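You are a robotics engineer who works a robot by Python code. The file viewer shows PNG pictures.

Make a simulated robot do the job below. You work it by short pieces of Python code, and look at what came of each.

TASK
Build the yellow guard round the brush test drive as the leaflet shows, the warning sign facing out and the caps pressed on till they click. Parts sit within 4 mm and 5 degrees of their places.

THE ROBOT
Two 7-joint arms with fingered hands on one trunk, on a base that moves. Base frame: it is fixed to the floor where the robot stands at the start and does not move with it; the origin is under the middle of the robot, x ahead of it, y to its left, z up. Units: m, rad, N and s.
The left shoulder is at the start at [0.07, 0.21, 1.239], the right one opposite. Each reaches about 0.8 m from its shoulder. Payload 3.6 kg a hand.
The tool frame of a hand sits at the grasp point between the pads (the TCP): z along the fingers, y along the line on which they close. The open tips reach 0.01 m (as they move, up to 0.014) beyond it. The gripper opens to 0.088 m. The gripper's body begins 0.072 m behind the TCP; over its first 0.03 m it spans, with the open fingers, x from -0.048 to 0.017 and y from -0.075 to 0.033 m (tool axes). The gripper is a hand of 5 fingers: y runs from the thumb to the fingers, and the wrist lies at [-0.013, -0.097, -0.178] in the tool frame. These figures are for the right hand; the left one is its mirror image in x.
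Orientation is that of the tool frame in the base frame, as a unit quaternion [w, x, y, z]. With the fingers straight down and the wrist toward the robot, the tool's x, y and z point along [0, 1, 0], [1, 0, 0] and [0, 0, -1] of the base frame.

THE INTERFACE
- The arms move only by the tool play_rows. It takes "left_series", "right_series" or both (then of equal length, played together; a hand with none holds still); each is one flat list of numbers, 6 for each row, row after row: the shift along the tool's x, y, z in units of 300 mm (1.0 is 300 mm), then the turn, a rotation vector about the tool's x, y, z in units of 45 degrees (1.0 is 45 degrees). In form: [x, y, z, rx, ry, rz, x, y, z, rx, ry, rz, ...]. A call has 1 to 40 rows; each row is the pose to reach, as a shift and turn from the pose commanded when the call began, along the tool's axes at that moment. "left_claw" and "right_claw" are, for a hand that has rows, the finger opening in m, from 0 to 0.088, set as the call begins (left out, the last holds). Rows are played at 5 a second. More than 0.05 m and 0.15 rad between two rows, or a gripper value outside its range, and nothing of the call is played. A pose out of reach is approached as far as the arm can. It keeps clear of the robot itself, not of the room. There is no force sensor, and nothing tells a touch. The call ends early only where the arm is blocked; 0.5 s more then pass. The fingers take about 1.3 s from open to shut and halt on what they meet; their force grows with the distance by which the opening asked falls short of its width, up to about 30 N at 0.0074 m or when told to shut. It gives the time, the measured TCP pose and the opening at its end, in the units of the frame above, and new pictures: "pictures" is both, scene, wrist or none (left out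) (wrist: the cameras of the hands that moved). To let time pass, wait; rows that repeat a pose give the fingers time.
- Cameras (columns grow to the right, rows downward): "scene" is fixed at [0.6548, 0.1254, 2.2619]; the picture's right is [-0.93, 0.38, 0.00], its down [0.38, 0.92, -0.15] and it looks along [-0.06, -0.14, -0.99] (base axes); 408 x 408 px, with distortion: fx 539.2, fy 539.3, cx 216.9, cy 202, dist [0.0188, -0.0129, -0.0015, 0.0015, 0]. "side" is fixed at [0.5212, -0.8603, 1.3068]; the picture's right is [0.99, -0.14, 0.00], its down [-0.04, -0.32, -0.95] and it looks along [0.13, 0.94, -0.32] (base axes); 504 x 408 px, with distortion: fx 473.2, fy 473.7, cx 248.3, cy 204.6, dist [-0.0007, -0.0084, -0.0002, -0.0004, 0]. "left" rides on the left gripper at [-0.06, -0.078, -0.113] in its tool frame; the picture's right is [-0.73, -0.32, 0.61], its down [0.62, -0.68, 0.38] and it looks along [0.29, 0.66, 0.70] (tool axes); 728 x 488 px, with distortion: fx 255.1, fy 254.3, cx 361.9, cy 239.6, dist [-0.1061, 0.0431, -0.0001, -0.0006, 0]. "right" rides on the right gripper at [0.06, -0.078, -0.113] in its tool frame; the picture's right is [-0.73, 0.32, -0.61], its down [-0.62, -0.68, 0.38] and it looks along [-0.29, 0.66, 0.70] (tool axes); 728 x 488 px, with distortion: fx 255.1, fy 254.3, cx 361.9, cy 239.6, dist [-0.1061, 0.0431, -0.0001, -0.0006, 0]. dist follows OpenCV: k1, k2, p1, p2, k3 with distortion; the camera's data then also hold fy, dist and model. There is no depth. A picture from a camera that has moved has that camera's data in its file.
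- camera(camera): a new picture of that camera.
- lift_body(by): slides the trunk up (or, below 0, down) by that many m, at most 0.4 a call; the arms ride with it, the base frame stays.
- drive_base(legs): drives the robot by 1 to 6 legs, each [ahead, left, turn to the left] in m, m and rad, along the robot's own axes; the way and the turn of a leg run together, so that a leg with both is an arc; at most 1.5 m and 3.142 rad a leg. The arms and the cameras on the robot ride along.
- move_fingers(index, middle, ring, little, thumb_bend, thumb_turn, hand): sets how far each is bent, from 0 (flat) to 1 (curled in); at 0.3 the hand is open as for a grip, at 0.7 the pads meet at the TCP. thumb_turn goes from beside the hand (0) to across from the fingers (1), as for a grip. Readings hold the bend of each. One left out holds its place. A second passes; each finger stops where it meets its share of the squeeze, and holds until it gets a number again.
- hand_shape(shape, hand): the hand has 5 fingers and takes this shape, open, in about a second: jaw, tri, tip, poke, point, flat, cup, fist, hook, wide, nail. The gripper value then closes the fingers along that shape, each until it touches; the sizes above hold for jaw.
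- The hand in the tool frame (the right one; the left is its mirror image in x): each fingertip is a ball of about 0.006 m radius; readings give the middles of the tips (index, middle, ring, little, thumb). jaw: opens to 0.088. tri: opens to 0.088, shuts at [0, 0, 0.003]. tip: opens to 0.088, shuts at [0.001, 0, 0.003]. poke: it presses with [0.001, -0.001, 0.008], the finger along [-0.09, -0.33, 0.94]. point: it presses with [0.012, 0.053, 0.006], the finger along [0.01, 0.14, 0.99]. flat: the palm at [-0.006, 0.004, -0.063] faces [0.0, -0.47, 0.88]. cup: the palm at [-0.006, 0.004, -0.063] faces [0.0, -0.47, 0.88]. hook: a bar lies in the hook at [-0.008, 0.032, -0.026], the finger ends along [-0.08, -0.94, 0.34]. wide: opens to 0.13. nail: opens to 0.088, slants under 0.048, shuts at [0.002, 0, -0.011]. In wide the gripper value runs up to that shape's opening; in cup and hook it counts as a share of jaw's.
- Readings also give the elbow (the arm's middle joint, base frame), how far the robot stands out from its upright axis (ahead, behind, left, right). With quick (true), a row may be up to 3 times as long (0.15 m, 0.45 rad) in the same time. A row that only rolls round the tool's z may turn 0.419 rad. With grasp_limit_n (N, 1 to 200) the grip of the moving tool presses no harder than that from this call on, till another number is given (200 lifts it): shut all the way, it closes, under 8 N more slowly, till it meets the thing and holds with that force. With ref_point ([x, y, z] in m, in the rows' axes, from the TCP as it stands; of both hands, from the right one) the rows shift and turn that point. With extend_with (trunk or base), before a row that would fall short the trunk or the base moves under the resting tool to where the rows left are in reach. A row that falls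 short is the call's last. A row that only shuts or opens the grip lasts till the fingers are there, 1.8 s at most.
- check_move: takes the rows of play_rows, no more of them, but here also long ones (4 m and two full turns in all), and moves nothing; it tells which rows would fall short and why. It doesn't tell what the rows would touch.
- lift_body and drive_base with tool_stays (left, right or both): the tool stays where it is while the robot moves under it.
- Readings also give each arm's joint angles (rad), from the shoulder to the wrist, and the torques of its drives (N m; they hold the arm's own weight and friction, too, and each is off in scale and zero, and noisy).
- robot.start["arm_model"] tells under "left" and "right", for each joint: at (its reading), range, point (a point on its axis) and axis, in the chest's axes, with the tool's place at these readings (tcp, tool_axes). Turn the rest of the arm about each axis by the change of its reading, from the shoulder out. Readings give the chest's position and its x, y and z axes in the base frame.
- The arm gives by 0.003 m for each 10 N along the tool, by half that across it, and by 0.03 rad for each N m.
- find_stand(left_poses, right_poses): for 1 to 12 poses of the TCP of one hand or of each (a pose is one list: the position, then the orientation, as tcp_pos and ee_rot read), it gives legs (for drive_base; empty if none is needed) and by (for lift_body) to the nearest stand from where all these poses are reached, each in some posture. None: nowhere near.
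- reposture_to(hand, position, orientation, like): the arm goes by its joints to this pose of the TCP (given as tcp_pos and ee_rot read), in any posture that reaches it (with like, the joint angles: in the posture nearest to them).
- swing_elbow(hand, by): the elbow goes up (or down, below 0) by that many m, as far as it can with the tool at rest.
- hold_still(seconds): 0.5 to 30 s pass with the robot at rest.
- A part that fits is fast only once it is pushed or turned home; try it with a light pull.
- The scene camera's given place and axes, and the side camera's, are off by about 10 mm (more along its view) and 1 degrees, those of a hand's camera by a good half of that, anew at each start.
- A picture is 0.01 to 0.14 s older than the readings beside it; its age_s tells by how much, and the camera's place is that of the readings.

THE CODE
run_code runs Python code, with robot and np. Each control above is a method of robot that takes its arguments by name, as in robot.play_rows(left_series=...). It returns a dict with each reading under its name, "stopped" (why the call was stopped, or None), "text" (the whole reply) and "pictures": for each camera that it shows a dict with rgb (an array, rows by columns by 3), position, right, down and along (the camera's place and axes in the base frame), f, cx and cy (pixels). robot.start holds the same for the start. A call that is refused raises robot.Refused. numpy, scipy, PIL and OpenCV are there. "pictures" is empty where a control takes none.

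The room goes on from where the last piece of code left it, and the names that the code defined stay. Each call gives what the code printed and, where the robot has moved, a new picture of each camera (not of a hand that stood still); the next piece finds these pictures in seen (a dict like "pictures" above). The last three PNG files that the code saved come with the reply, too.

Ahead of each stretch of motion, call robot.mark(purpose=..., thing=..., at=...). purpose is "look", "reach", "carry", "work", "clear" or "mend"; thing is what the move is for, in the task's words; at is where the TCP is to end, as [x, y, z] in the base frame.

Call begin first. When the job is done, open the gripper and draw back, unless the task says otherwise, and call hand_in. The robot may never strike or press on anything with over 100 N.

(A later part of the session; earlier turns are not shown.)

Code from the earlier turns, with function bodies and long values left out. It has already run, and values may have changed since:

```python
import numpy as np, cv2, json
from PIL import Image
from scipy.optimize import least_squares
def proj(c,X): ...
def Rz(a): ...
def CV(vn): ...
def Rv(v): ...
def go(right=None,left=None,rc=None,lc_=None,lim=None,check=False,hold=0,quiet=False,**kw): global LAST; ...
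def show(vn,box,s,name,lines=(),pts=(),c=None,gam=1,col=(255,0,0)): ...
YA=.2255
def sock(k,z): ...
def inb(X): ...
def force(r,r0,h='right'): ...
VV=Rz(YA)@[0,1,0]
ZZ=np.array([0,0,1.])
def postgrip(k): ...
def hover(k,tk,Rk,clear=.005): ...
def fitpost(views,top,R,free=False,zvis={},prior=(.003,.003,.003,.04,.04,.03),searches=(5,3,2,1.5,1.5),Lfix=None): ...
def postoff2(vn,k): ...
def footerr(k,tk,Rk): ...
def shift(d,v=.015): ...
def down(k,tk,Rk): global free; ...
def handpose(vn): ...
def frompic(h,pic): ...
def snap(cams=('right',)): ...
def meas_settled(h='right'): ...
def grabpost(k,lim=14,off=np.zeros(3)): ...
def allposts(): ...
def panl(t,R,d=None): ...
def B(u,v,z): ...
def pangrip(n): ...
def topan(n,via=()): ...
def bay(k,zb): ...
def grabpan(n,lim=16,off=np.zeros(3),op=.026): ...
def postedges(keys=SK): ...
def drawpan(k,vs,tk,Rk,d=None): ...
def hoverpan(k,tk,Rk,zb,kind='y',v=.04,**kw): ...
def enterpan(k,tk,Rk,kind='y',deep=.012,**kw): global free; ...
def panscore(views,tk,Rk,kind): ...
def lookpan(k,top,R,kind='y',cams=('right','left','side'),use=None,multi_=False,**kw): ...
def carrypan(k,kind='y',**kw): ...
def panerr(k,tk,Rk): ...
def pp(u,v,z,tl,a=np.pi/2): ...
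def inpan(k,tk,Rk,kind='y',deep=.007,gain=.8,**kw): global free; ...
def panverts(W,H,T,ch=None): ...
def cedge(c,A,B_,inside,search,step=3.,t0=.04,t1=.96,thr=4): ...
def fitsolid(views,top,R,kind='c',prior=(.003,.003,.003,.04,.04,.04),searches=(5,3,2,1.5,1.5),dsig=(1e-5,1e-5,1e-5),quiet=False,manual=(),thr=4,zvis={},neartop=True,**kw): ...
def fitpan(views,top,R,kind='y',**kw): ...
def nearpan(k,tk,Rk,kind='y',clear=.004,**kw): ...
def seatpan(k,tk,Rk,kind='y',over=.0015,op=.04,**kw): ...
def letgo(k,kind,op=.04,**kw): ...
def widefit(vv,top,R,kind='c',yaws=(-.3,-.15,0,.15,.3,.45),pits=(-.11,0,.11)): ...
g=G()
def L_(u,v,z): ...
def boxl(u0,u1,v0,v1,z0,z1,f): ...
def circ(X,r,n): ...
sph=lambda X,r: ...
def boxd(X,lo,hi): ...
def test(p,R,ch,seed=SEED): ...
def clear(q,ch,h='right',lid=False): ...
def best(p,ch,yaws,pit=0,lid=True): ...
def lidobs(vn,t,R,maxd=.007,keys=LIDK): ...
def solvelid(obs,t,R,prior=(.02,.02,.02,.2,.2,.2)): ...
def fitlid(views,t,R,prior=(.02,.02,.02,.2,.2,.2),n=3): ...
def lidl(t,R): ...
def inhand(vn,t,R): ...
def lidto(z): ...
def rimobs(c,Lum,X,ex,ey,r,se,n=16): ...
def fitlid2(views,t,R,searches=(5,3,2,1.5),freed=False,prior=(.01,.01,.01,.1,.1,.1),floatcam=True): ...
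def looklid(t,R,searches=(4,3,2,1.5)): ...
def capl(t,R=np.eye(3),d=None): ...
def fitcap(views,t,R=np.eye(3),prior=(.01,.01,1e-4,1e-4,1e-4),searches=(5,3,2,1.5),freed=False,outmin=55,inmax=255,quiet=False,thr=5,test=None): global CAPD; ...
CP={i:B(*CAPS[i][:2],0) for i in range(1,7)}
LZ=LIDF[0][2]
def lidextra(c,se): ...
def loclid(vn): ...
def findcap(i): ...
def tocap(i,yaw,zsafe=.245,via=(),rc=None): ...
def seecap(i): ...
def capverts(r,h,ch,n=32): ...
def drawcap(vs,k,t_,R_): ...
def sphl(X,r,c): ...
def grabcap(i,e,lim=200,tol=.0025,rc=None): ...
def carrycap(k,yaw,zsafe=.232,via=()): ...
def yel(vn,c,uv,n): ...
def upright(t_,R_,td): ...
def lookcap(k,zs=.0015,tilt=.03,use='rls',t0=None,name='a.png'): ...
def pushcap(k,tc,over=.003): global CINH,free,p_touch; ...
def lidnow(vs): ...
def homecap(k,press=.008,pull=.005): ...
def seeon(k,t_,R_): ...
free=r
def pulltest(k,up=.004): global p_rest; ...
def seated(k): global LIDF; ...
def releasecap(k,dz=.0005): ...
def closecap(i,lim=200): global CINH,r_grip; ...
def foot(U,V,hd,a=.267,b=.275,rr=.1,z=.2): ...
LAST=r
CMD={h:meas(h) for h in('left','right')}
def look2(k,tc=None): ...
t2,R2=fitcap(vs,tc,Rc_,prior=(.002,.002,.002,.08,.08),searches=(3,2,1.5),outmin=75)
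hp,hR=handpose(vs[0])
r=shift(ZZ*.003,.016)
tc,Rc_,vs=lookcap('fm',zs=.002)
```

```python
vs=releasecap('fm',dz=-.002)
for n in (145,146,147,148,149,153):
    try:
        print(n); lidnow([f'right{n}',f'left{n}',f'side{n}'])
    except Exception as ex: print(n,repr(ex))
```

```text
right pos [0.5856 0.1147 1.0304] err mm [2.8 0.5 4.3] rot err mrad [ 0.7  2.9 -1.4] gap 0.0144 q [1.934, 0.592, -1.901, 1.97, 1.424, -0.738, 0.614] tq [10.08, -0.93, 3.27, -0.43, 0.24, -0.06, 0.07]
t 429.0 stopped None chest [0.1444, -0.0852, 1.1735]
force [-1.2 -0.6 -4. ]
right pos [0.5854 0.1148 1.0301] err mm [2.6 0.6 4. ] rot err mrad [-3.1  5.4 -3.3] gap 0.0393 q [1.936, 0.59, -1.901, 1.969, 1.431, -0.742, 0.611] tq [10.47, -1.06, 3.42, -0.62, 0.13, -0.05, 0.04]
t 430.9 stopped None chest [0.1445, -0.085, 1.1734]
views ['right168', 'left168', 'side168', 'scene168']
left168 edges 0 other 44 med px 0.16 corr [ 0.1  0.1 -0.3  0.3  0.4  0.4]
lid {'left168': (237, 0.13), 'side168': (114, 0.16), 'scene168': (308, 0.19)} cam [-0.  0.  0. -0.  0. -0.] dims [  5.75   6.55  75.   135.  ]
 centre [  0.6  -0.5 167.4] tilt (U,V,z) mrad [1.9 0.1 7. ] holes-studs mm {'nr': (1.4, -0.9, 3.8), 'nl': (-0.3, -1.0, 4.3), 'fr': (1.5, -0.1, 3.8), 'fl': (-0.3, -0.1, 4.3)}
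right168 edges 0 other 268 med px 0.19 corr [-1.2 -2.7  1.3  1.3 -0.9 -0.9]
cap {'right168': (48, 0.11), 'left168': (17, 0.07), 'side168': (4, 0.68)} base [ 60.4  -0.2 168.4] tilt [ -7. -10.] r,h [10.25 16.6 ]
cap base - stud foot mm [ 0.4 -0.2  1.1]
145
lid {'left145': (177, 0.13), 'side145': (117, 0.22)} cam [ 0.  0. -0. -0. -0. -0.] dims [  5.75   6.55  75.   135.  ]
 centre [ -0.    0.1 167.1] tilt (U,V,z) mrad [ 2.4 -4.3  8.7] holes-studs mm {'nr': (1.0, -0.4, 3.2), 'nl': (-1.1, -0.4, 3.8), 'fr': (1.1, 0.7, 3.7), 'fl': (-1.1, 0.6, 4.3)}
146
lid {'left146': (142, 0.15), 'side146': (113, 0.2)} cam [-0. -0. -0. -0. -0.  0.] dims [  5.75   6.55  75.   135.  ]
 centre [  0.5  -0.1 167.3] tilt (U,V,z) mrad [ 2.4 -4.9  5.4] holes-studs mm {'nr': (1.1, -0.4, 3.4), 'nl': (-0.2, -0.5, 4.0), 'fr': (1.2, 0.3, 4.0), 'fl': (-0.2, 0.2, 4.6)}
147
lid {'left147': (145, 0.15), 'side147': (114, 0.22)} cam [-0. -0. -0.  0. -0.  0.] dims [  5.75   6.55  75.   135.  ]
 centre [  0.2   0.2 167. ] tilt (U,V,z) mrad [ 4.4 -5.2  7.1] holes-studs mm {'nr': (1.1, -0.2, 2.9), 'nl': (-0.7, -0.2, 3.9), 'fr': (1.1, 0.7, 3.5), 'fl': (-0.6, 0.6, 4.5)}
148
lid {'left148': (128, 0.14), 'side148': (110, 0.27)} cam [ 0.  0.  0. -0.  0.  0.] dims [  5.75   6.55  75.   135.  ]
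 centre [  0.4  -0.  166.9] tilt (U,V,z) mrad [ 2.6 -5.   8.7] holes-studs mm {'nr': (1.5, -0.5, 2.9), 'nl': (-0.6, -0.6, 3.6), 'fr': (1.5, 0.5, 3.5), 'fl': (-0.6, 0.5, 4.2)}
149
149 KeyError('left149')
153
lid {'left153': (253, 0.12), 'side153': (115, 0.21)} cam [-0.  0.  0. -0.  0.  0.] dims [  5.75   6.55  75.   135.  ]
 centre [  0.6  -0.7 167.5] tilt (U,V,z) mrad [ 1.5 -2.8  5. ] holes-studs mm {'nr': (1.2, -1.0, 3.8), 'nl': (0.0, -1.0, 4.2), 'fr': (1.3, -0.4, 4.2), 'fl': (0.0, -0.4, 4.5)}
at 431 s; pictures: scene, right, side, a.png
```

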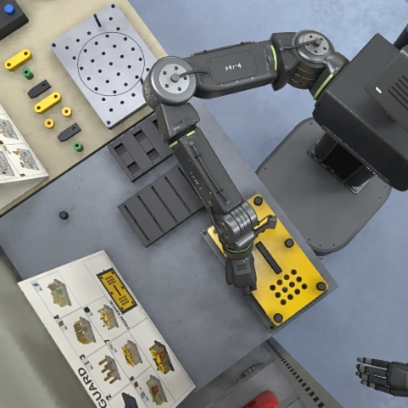

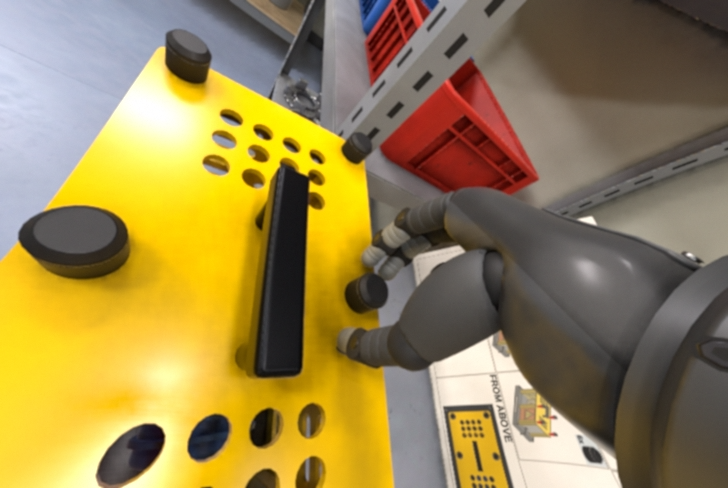

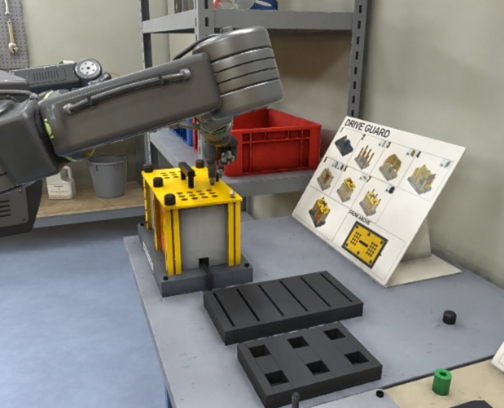

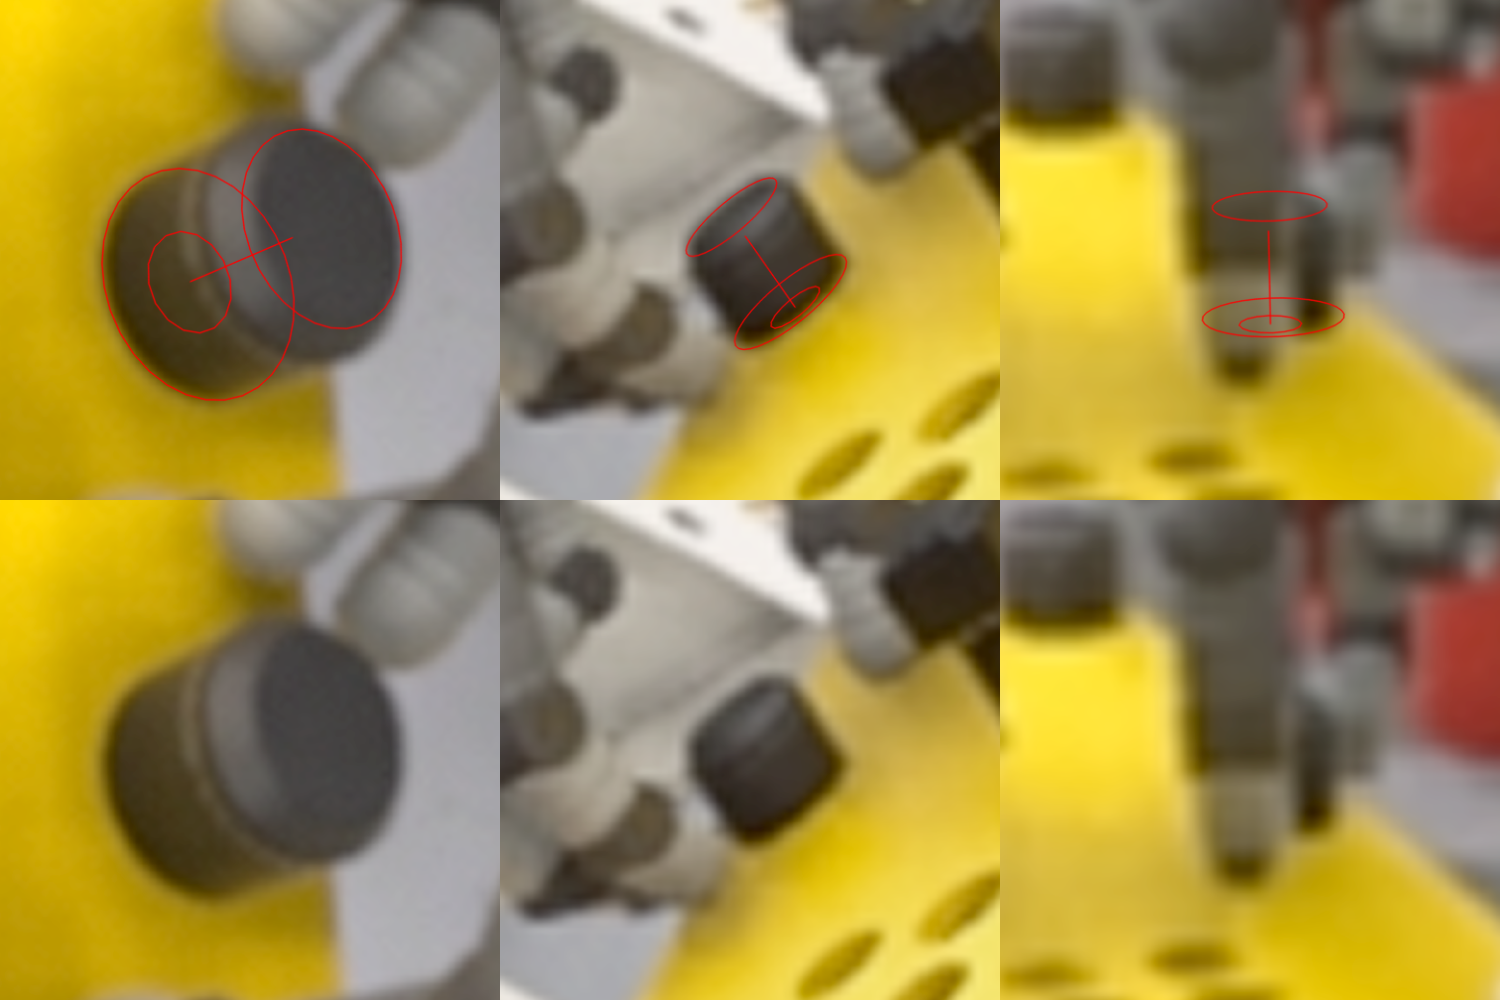

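```python
CP[6]=findcap(6)
e=tocap(6,-0.1,zsafe=.25)
```

```text
views ['scene169', 'side169']
cap {'scene169': (19, 0.22), 'side169': (32, 0.14)} base [ 352.5 -401.7   -0.1] tilt [ 0. -0.] r,h [10.25 16.6 ]
24 rows every row is in reach
right fingertips at the last pose, as now bent (base frame): [[0.979, -0.198, 0.862], [0.981, -0.214, 0.862], [0.951, -0.231, 0.91], [0.951, -0.241, 0.916], [0.929, -0.213, 0.86]]
right pos [ 0.9573 -0.2089  0.8986] err mm [ 1.8  0.7 -0.5] rot err mrad [0.3 0.4 1.8] gap 0.0365 q [1.578, 0.791, -2.028, 0.869, 1.511, -0.607, 0.564] tq [14.7, -0.54, 3.53, -1.13, -0.16, 0.37, 0.14]
t 436.8 stopped None chest [0.1452, -0.0858, 1.1732]
views ['right170', 'side170']
cap {'right170': (74, 0.1)} base [ 352.8 -403.2   -0.1] tilt [-0. -0.] r,h [10.25 16.6 ]
to grip pose mm (U,V,z) [ -0.9  -3.6 -34.5] elbow [ -31.5 -439.6  311.4] (253, 13)
at 437 s; pictures: scene, right, side, a.png
```

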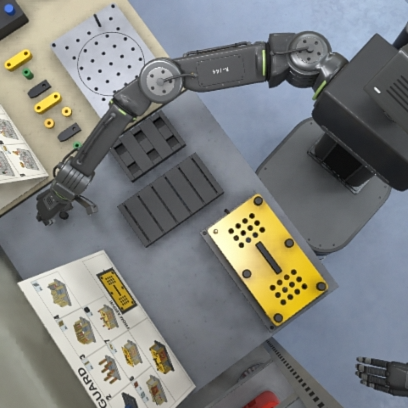

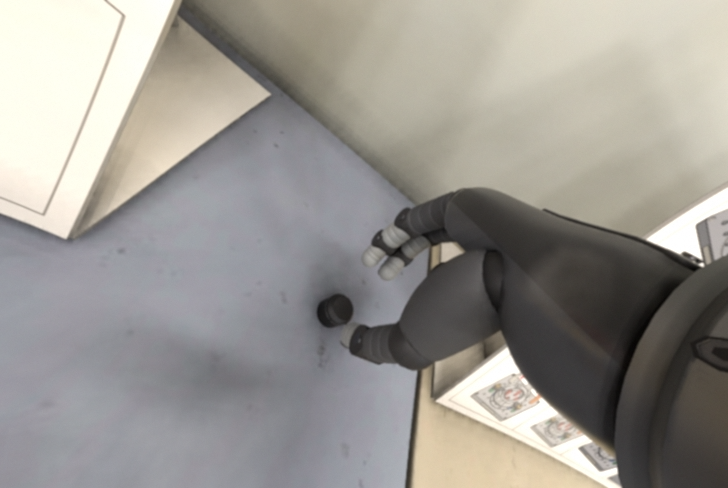

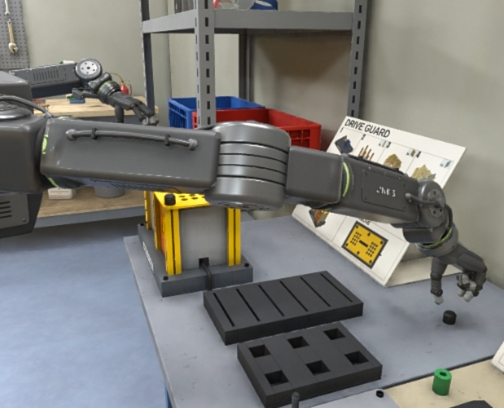

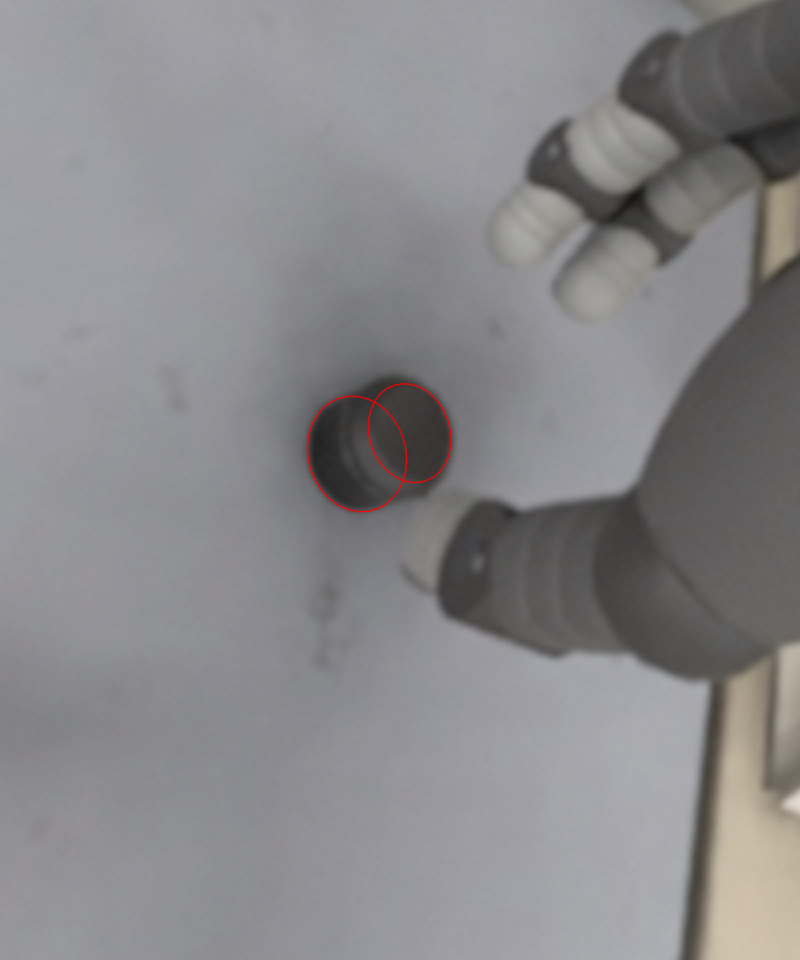

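```python
e2=grabcap(6,e+VV*.0012,tol=.003)
```

```text
right pos [ 0.9563 -0.2114  0.8642] err mm [1.1 0.5 0.1] rot err mrad [0.3 0.4 1.8] gap 0.0365 q [1.487, 0.759, -2.0, 0.796, 1.525, -0.548, 0.538] tq [13.96, -0.09, 3.28, -1.47, -0.14, 0.47, 0.15]
t 438.5 stopped None chest [0.1453, -0.0858, 1.1732]
views ['right171', 'side171']
cap {'right171': (74, 0.21)} base [ 352.8 -403.    -0. ] tilt [ 0. -0.] r,h [10.25 16.6 ]
to grip pose mm (U,V,z) [-0.2 -1.2  0.9] elbow [ -27.2 -430.   288.1] (248, 6)
right pos [ 0.9562 -0.2113  0.864 ] err mm [ 1.   0.6 -0.1] rot err mrad [0.3 0.4 1.8] gap 0.0084 q [1.487, 0.759, -2.0, 0.796, 1.525, -0.548, 0.538] tq [14.38, 0.24, 3.43, -1.35, -0.06, 0.43, 0.1]
t 439.9 stopped None chest [0.1452, -0.0858, 1.1732]
[[0.0072, 0.0, -0.0008], [-0.0102, 0.0211, 0.0057], [-0.0207, -0.0058, -0.0518], [-0.0304, -0.0059, -0.0566], [0.0014, 0.0023, -0.0029]]
views ['right172', 'side172']
cap {'right172': (1, 0.01)} base [ 353.1 -401.1   -0.6] tilt [-0.  0.] r,h [10.25 16.6 ]
cap base in hand [ 0.6 -0.4 12. ]
at 440 s; pictures: scene, right, side, a.png, c.png
```

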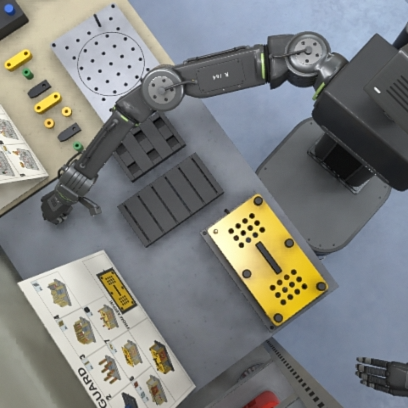

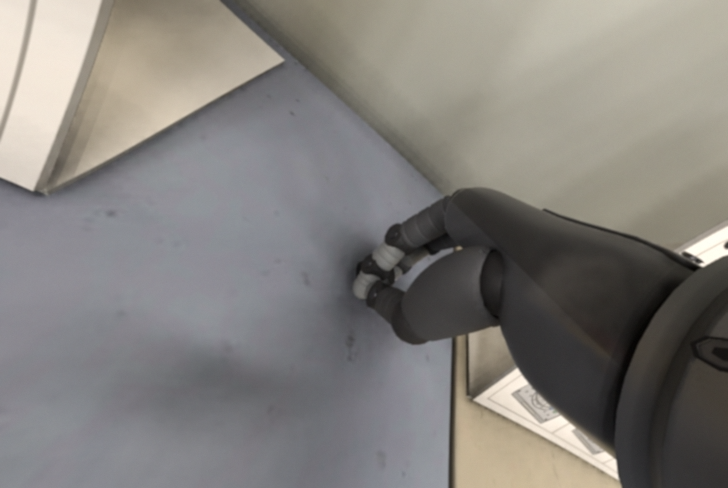

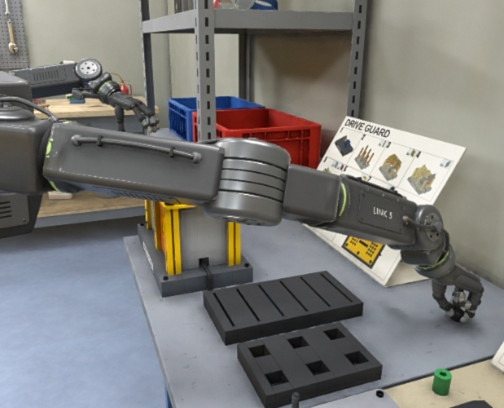

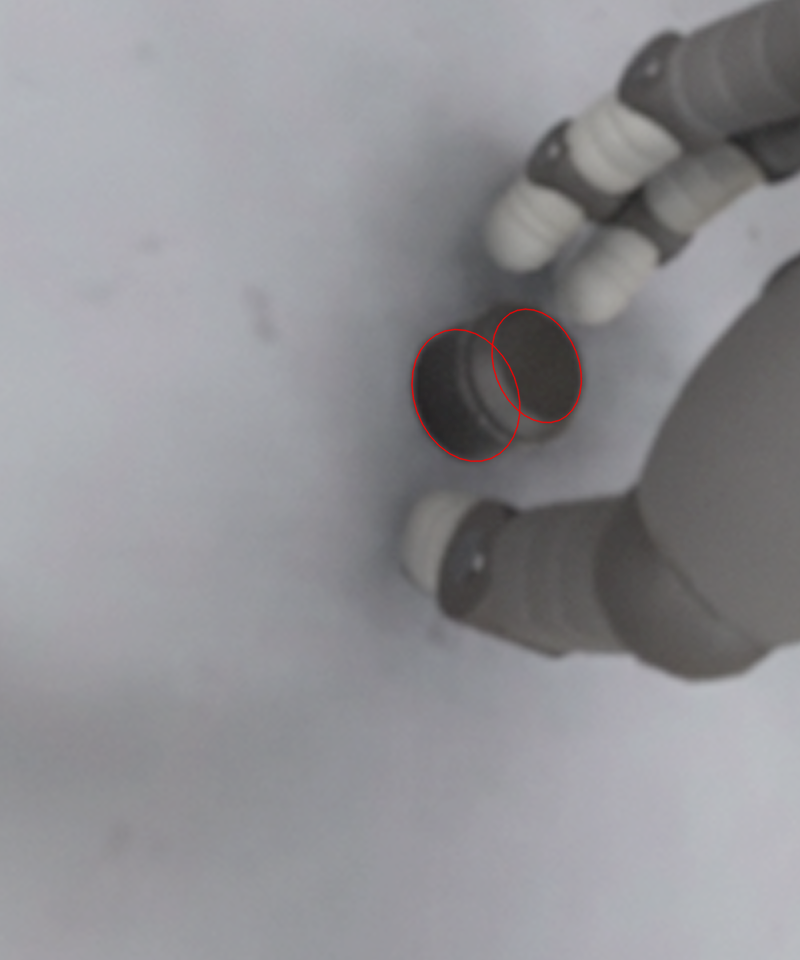

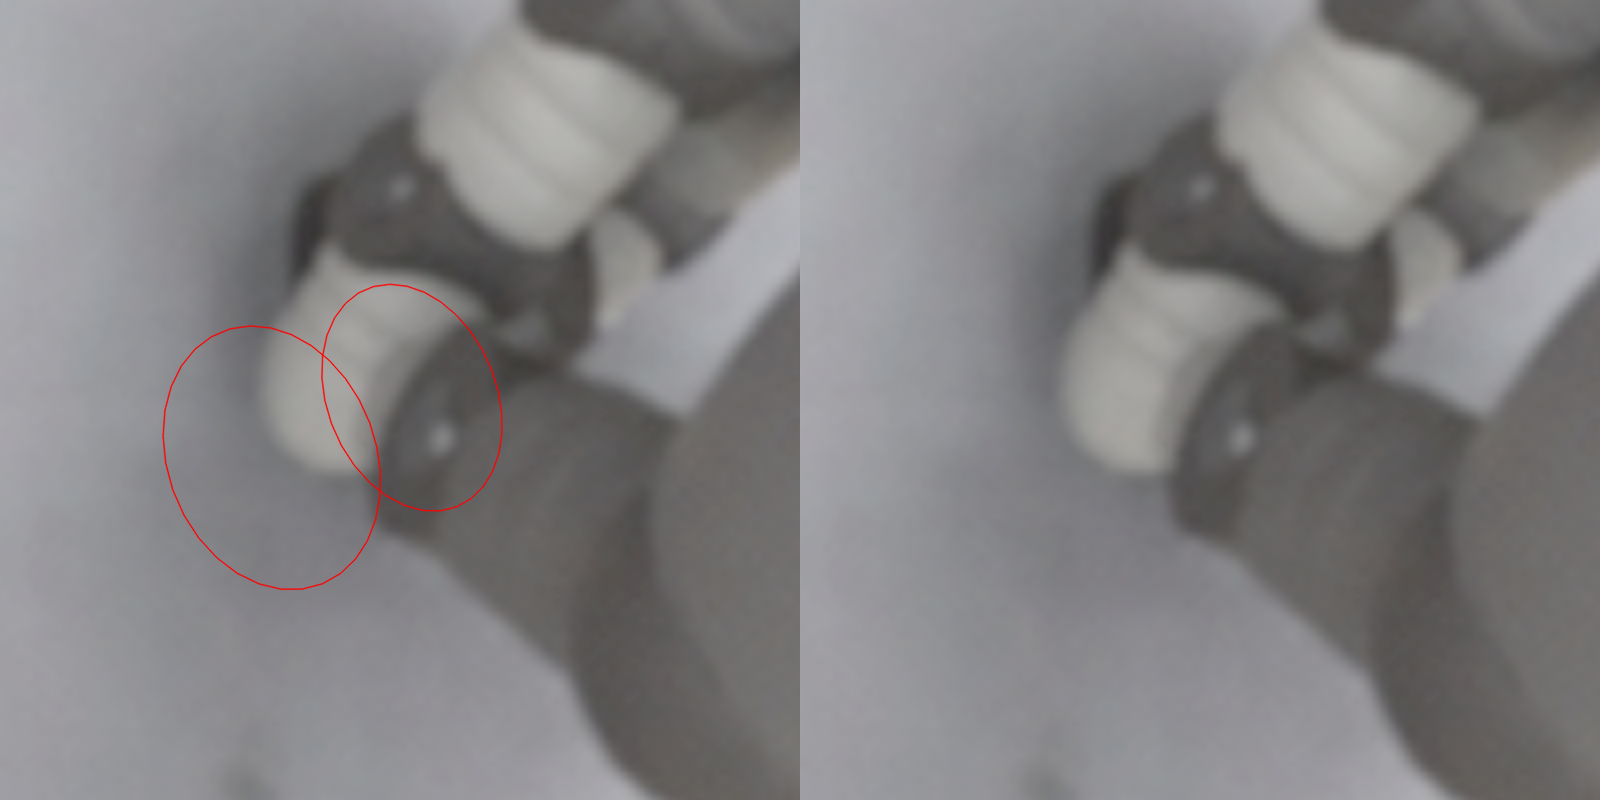

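```python
vs=snap(('right','side','scene')); hp,hR=handpose(vs[0])
T=[hp+hR@np.array(t) for t in LAST['right_fingertips']]
def tipl(vn): return [sphl(vn,T[i],.006) for i in (0,1,4)]
a=show(vs[0],(335,235,425,325),9,None,gam=.6)
b=show(vs[1],(425,278,492,345),12,None,gam=.7,pts=[T[0],T[1],T[4]])
c=show(vs[2],(28,180,95,247),12,None,gam=.7,pts=[T[0],T[1],T[4]])
b2=show(vs[1],(425,278,492,345),12,None,gam=.7)
Image.fromarray(np.vstack([np.hstack([a[:804,:804],c]),np.hstack([b,b2])])).save('m1.png')
print([inb(t) for t in T], inb(hp))
```

```text
views ['right173', 'side173', 'scene173']
[array([ 353.7, -394.5,   12.2]), array([ 373.2, -413.9,    6.5]), array([ 343.2, -421.5,   63. ]), array([ 342. , -431.1,   67.8]), array([ 355.3, -400.5,   14.4])] [ 353.  -401.7   11.4]
at 440 s; pictures: m1.png
```

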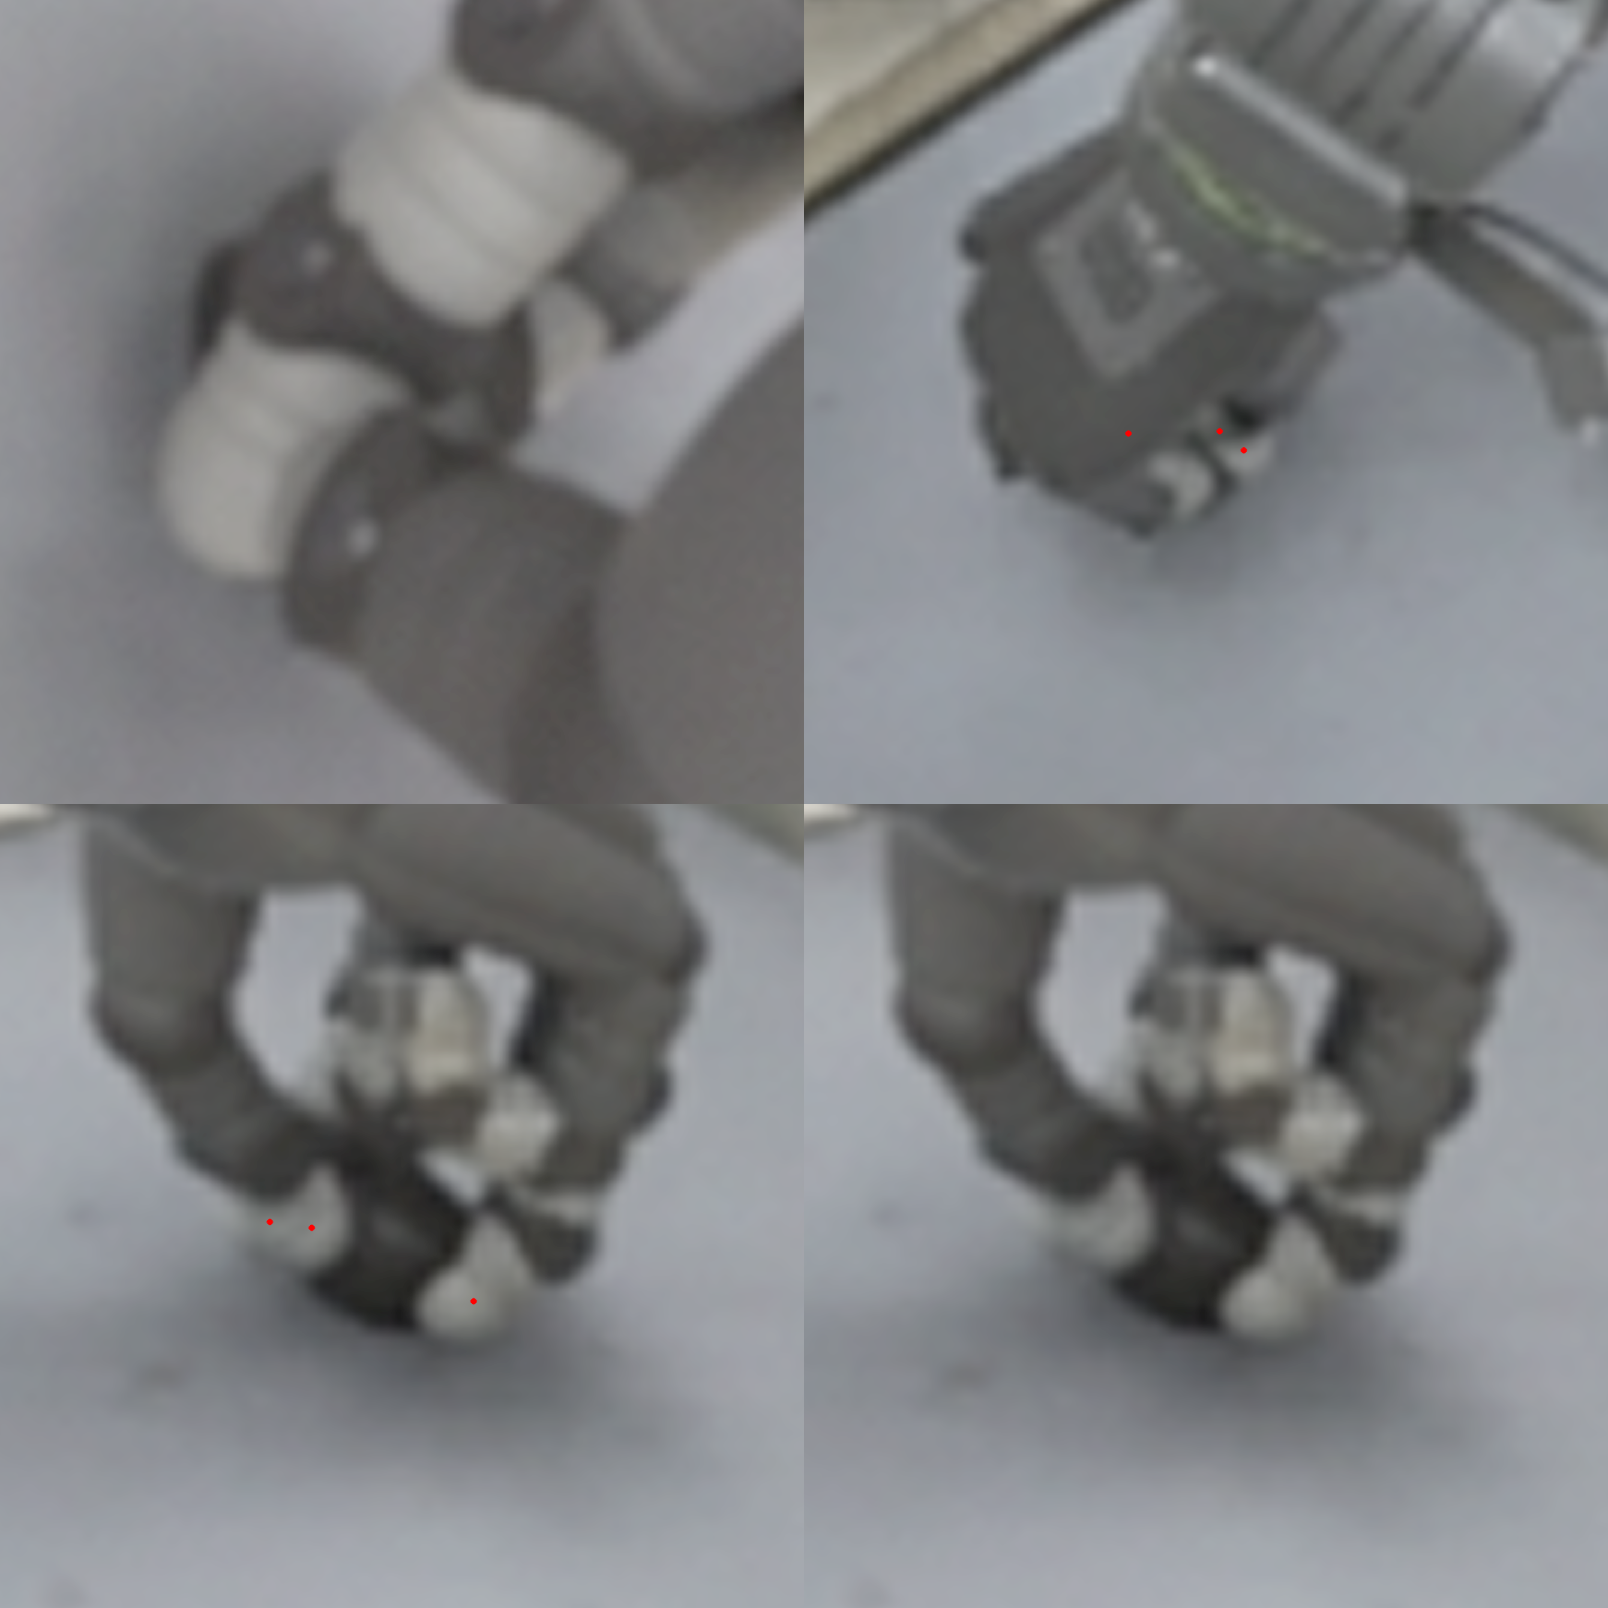

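```python
from scipy.spatial import ConvexHull
pr_=(np.array([(200,270),(192,310),(195,350),(215,243),(532,330),(535,380),(528,425),(510,452)])+.5)/9-.5+[335,235]
ps_=(np.array([(305,481),(340,508),(380,523),(410,526),(425,361),(450,384),(475,406)])+.5)/12-.5+[425,278]
def capV(t,R):
    a=np.linspace(0,2*np.pi,40,endpoint=False); c=np.c_[np.cos(a),np.sin(a),0*a]
    return np.r_[c*.01025,c*.01025+ZZ*.0145,c*.0085+ZZ*.0166]@R.T+t
def sdist(c,V,P):
    H=ConvexHull(proj(c,V)); return (P@H.equations[:,:2].T+H.equations[:,2]).max(1)
res=[]
for s in range(25):
    rs=np.random.RandomState(s); x0=np.r_[rs.normal(0,.005,2)+[.365,-.402],.009,rs.normal(0,.5,2)]
    def f_(x):
        R=Rv(np.r_[x[3:],0]); t=B(x[0],x[1],x[2])-R[:,2]*.0083; V=capV(t,R)
        return np.r_[sdist(CV('right173'),V,pr_),sdist(CV('side173'),V,ps_),min(0,V[:,2].min()-g['tz'])*2e3]
    o=least_squares(f_,x0,x_scale=[.001]*3+[.1]*2,diff_step=None); R=Rv(np.r_[o.x[3:],0]); t=B(*o.x[:3])-R[:,2]*.0083
    res.append((o.cost,o.x,t,R))
res.sort(key=lambda a:a[0])
for c_,x,t,R in res[:25:2]: print(round(c_,2),np.round(x[:3]*1e3,1),np.round(Rz(-YA)@R[:,2],2),'low',round((capV(t,R)[:,2].min()-g['tz'])*1e3,1))
_,x,t6,R6=res[0]
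a=show('right173',(335,235,425,325),9,None,gam=.6,lines=capl(t6,R6)); b=show('side173',(425,278,492,345),12,None,gam=.7,lines=capl(t6,R6))
Image.fromarray(np.hstack([a[:804,:804],b])).save('m2.png'); print(LAST['right_bend'])
```

```text
0.89 [ 367.1 -404.1   12.3] [ 0.1  -0.38  0.92] low 0.6
0.89 [ 367.1 -404.1   12.3] [ 0.1  -0.38  0.92] low 0.6
0.95 [ 366.8 -404.    12.4] [-0.07 -0.45  0.89] low 0.4
1.72 [ 366.8 -404.1   11.5] [ 0.43 -0.88  0.19] low -0.2
2.35 [ 367.6 -403.4   11.4] [ 0.83  0.5  -0.25] low -0.1
2.72 [ 365.8 -402.8   13. ] [-0.7   0.08  0.71] low -0.1
2.72 [ 365.8 -402.8   13. ] [-0.7   0.08  0.71] low -0.1
2.72 [ 365.8 -402.8   13. ] [-0.7   0.08  0.71] low -0.1
2.75 [ 365.7 -402.9   13. ] [-0.75  0.04  0.66] low -0.2
3.79 [ 367.4 -402.7   12.5] [0.51 0.82 0.26] low 0.5
3.87 [ 367.6 -402.8   12.2] [0.41 0.87 0.29] low -0.0
4.1 [ 366.1 -402.9   12.6] [-0.54  0.71  0.45] low -0.3
4.49 [ 367.1 -404.1   11.8] [-0.34 -0.86 -0.37] low -0.0
[0.73, 0.54, 0.99, 1.0, 0.69, 1.0]
at 440 s; pictures: m2.png
```

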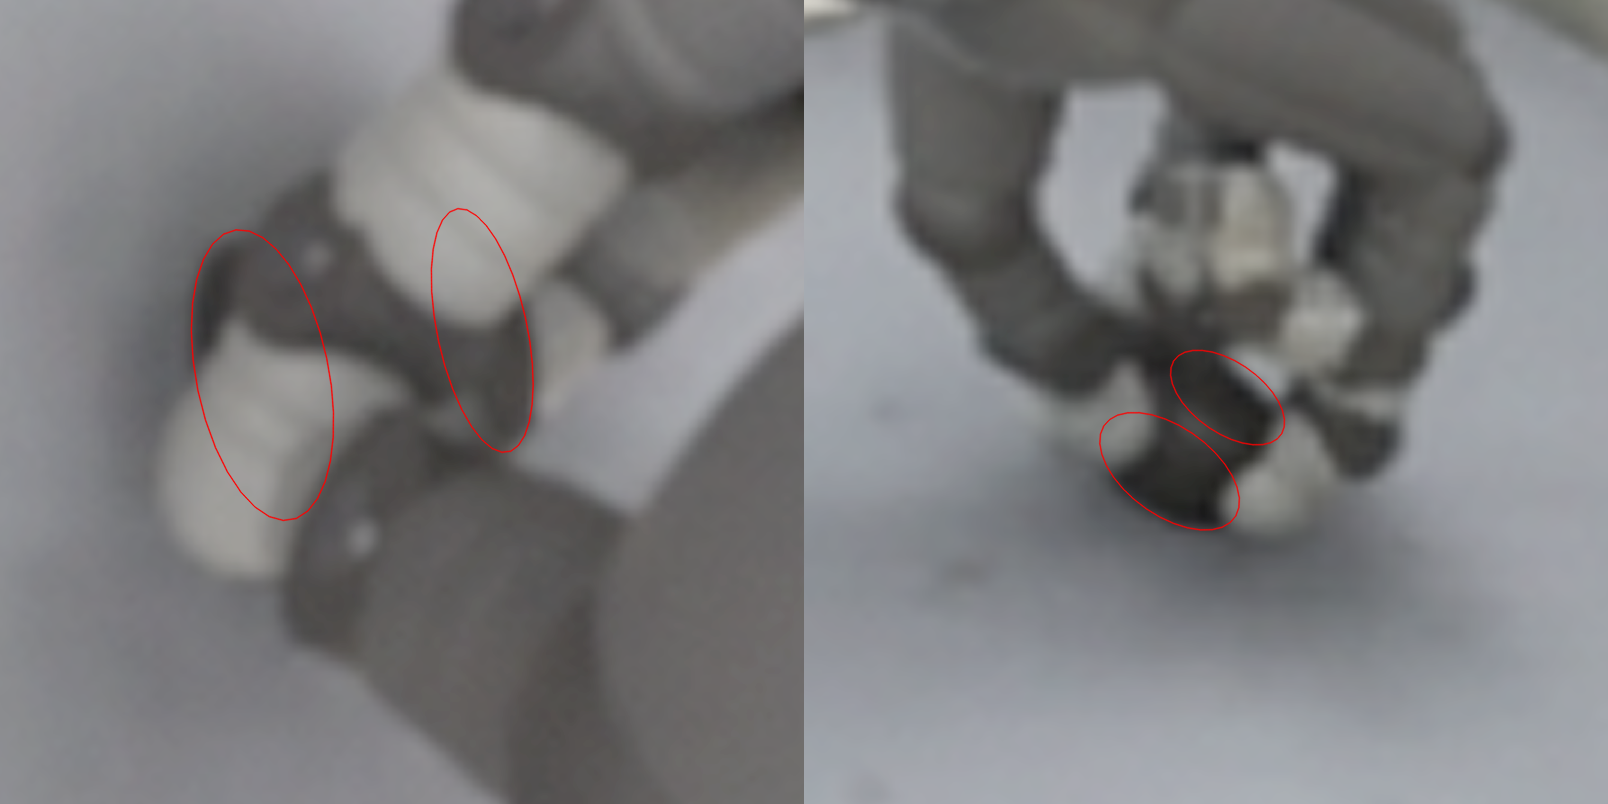

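```python
robot.mark(purpose='mend',thing='cap',at=CMD['right'][0].tolist())
r=robot.move_fingers(middle=.47,thumb_bend=.55,hand='right'); LAST=r
print(r['stopped'],r['right_fingertips'],r['right_bend'],r['right_shape'])
vs=snap(('right','side')); 
a=show(vs[0],(335,235,425,325),9,None,gam=.6); b=show(vs[1],(425,278,492,345),12,None,gam=.7)
Image.fromarray(np.hstack([a[:804,:804],b])).save('m3.png')
```

```text
None [[0.0072, 0.0, -0.0008], [-0.0097, 0.0299, 0.0052], [-0.0207, -0.0058, -0.0518], [-0.0304, -0.0059, -0.0566], [-0.001, -0.015, 0.0]] [0.73, 0.47, 1.0, 1.0, 0.55, 1.0] fingers
views ['right174', 'side174']
at 441 s; pictures: scene, right, side, m3.png
```

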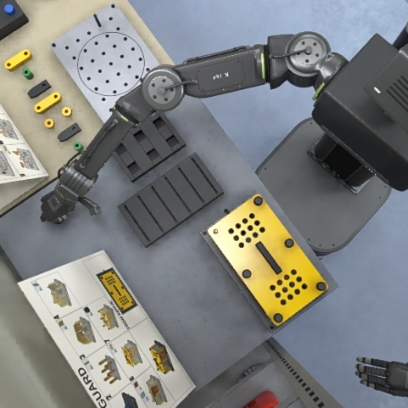

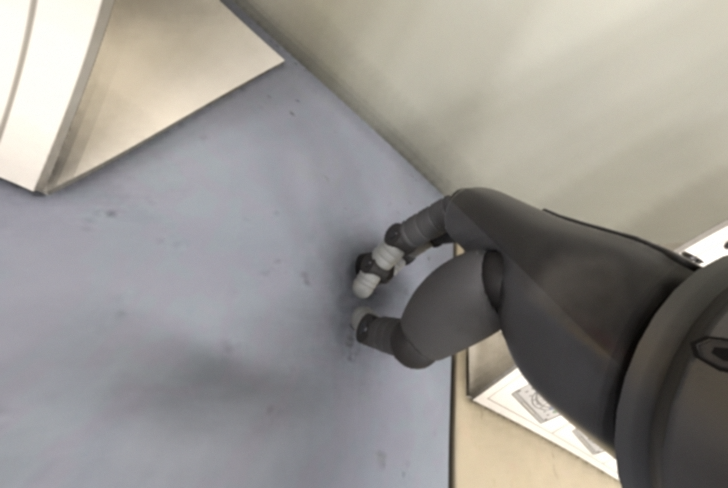

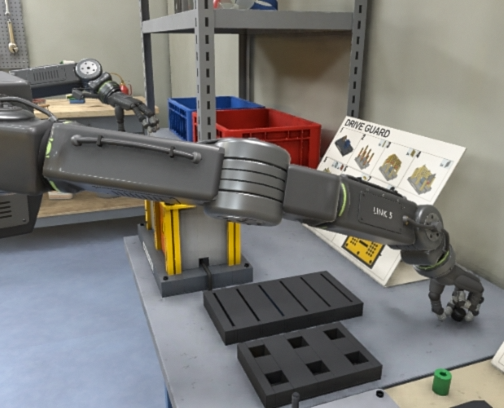

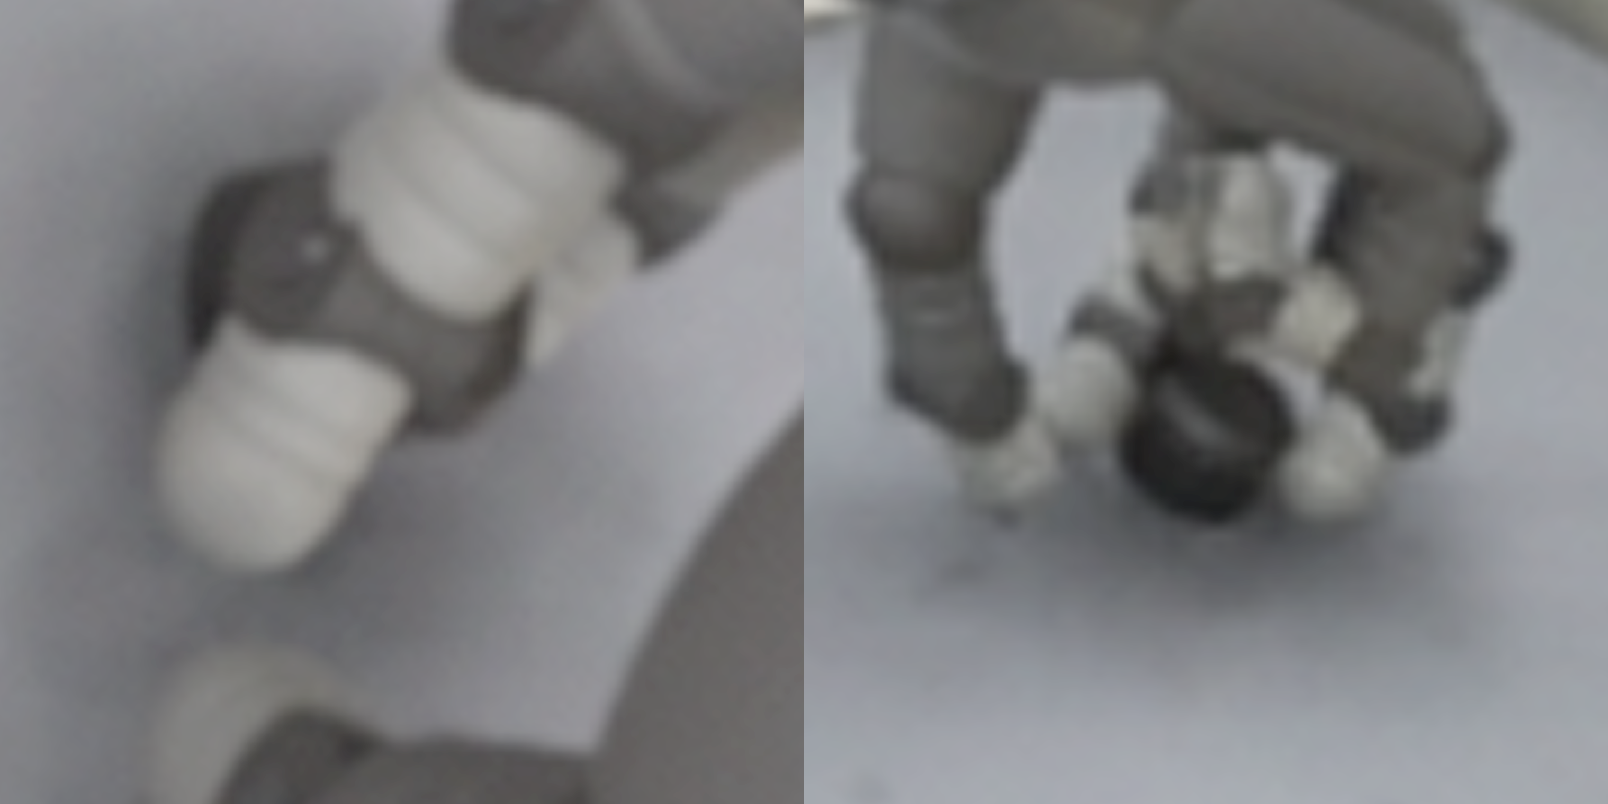

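```python
p,R=CMD['right']
robot.mark(purpose='mend',thing='cap',at=(p+ZZ*.024).tolist())
r=go(right=[(p+ZZ*.008,R,.012,.003),(p+ZZ*.024,R,.03)])
vs=snap(('right','side')); 
a=show(vs[0],(315,235,425,345),7,None,gam=.6); b=show(vs[1],(425,278,489,342),12,None,gam=.7)
Image.fromarray(np.hstack([a[:768,:768],b])).save('m4.png')
```

```text
right pos [ 0.9565 -0.2125  0.888 ] err mm [ 1.3 -0.6 -0.1] rot err mrad [0.3 0.4 1.8] gap 0.0096 q [1.562, 0.787, -2.033, 0.853, 1.527, -0.586, 0.552] tq [14.66, -0.02, 3.66, -1.58, -0.01, 0.34, 0.08]
t 443.0 stopped None chest [0.1455, -0.0856, 1.17]
views ['right175', 'side175']
at 443 s; pictures: scene, right, side, m4.png
```

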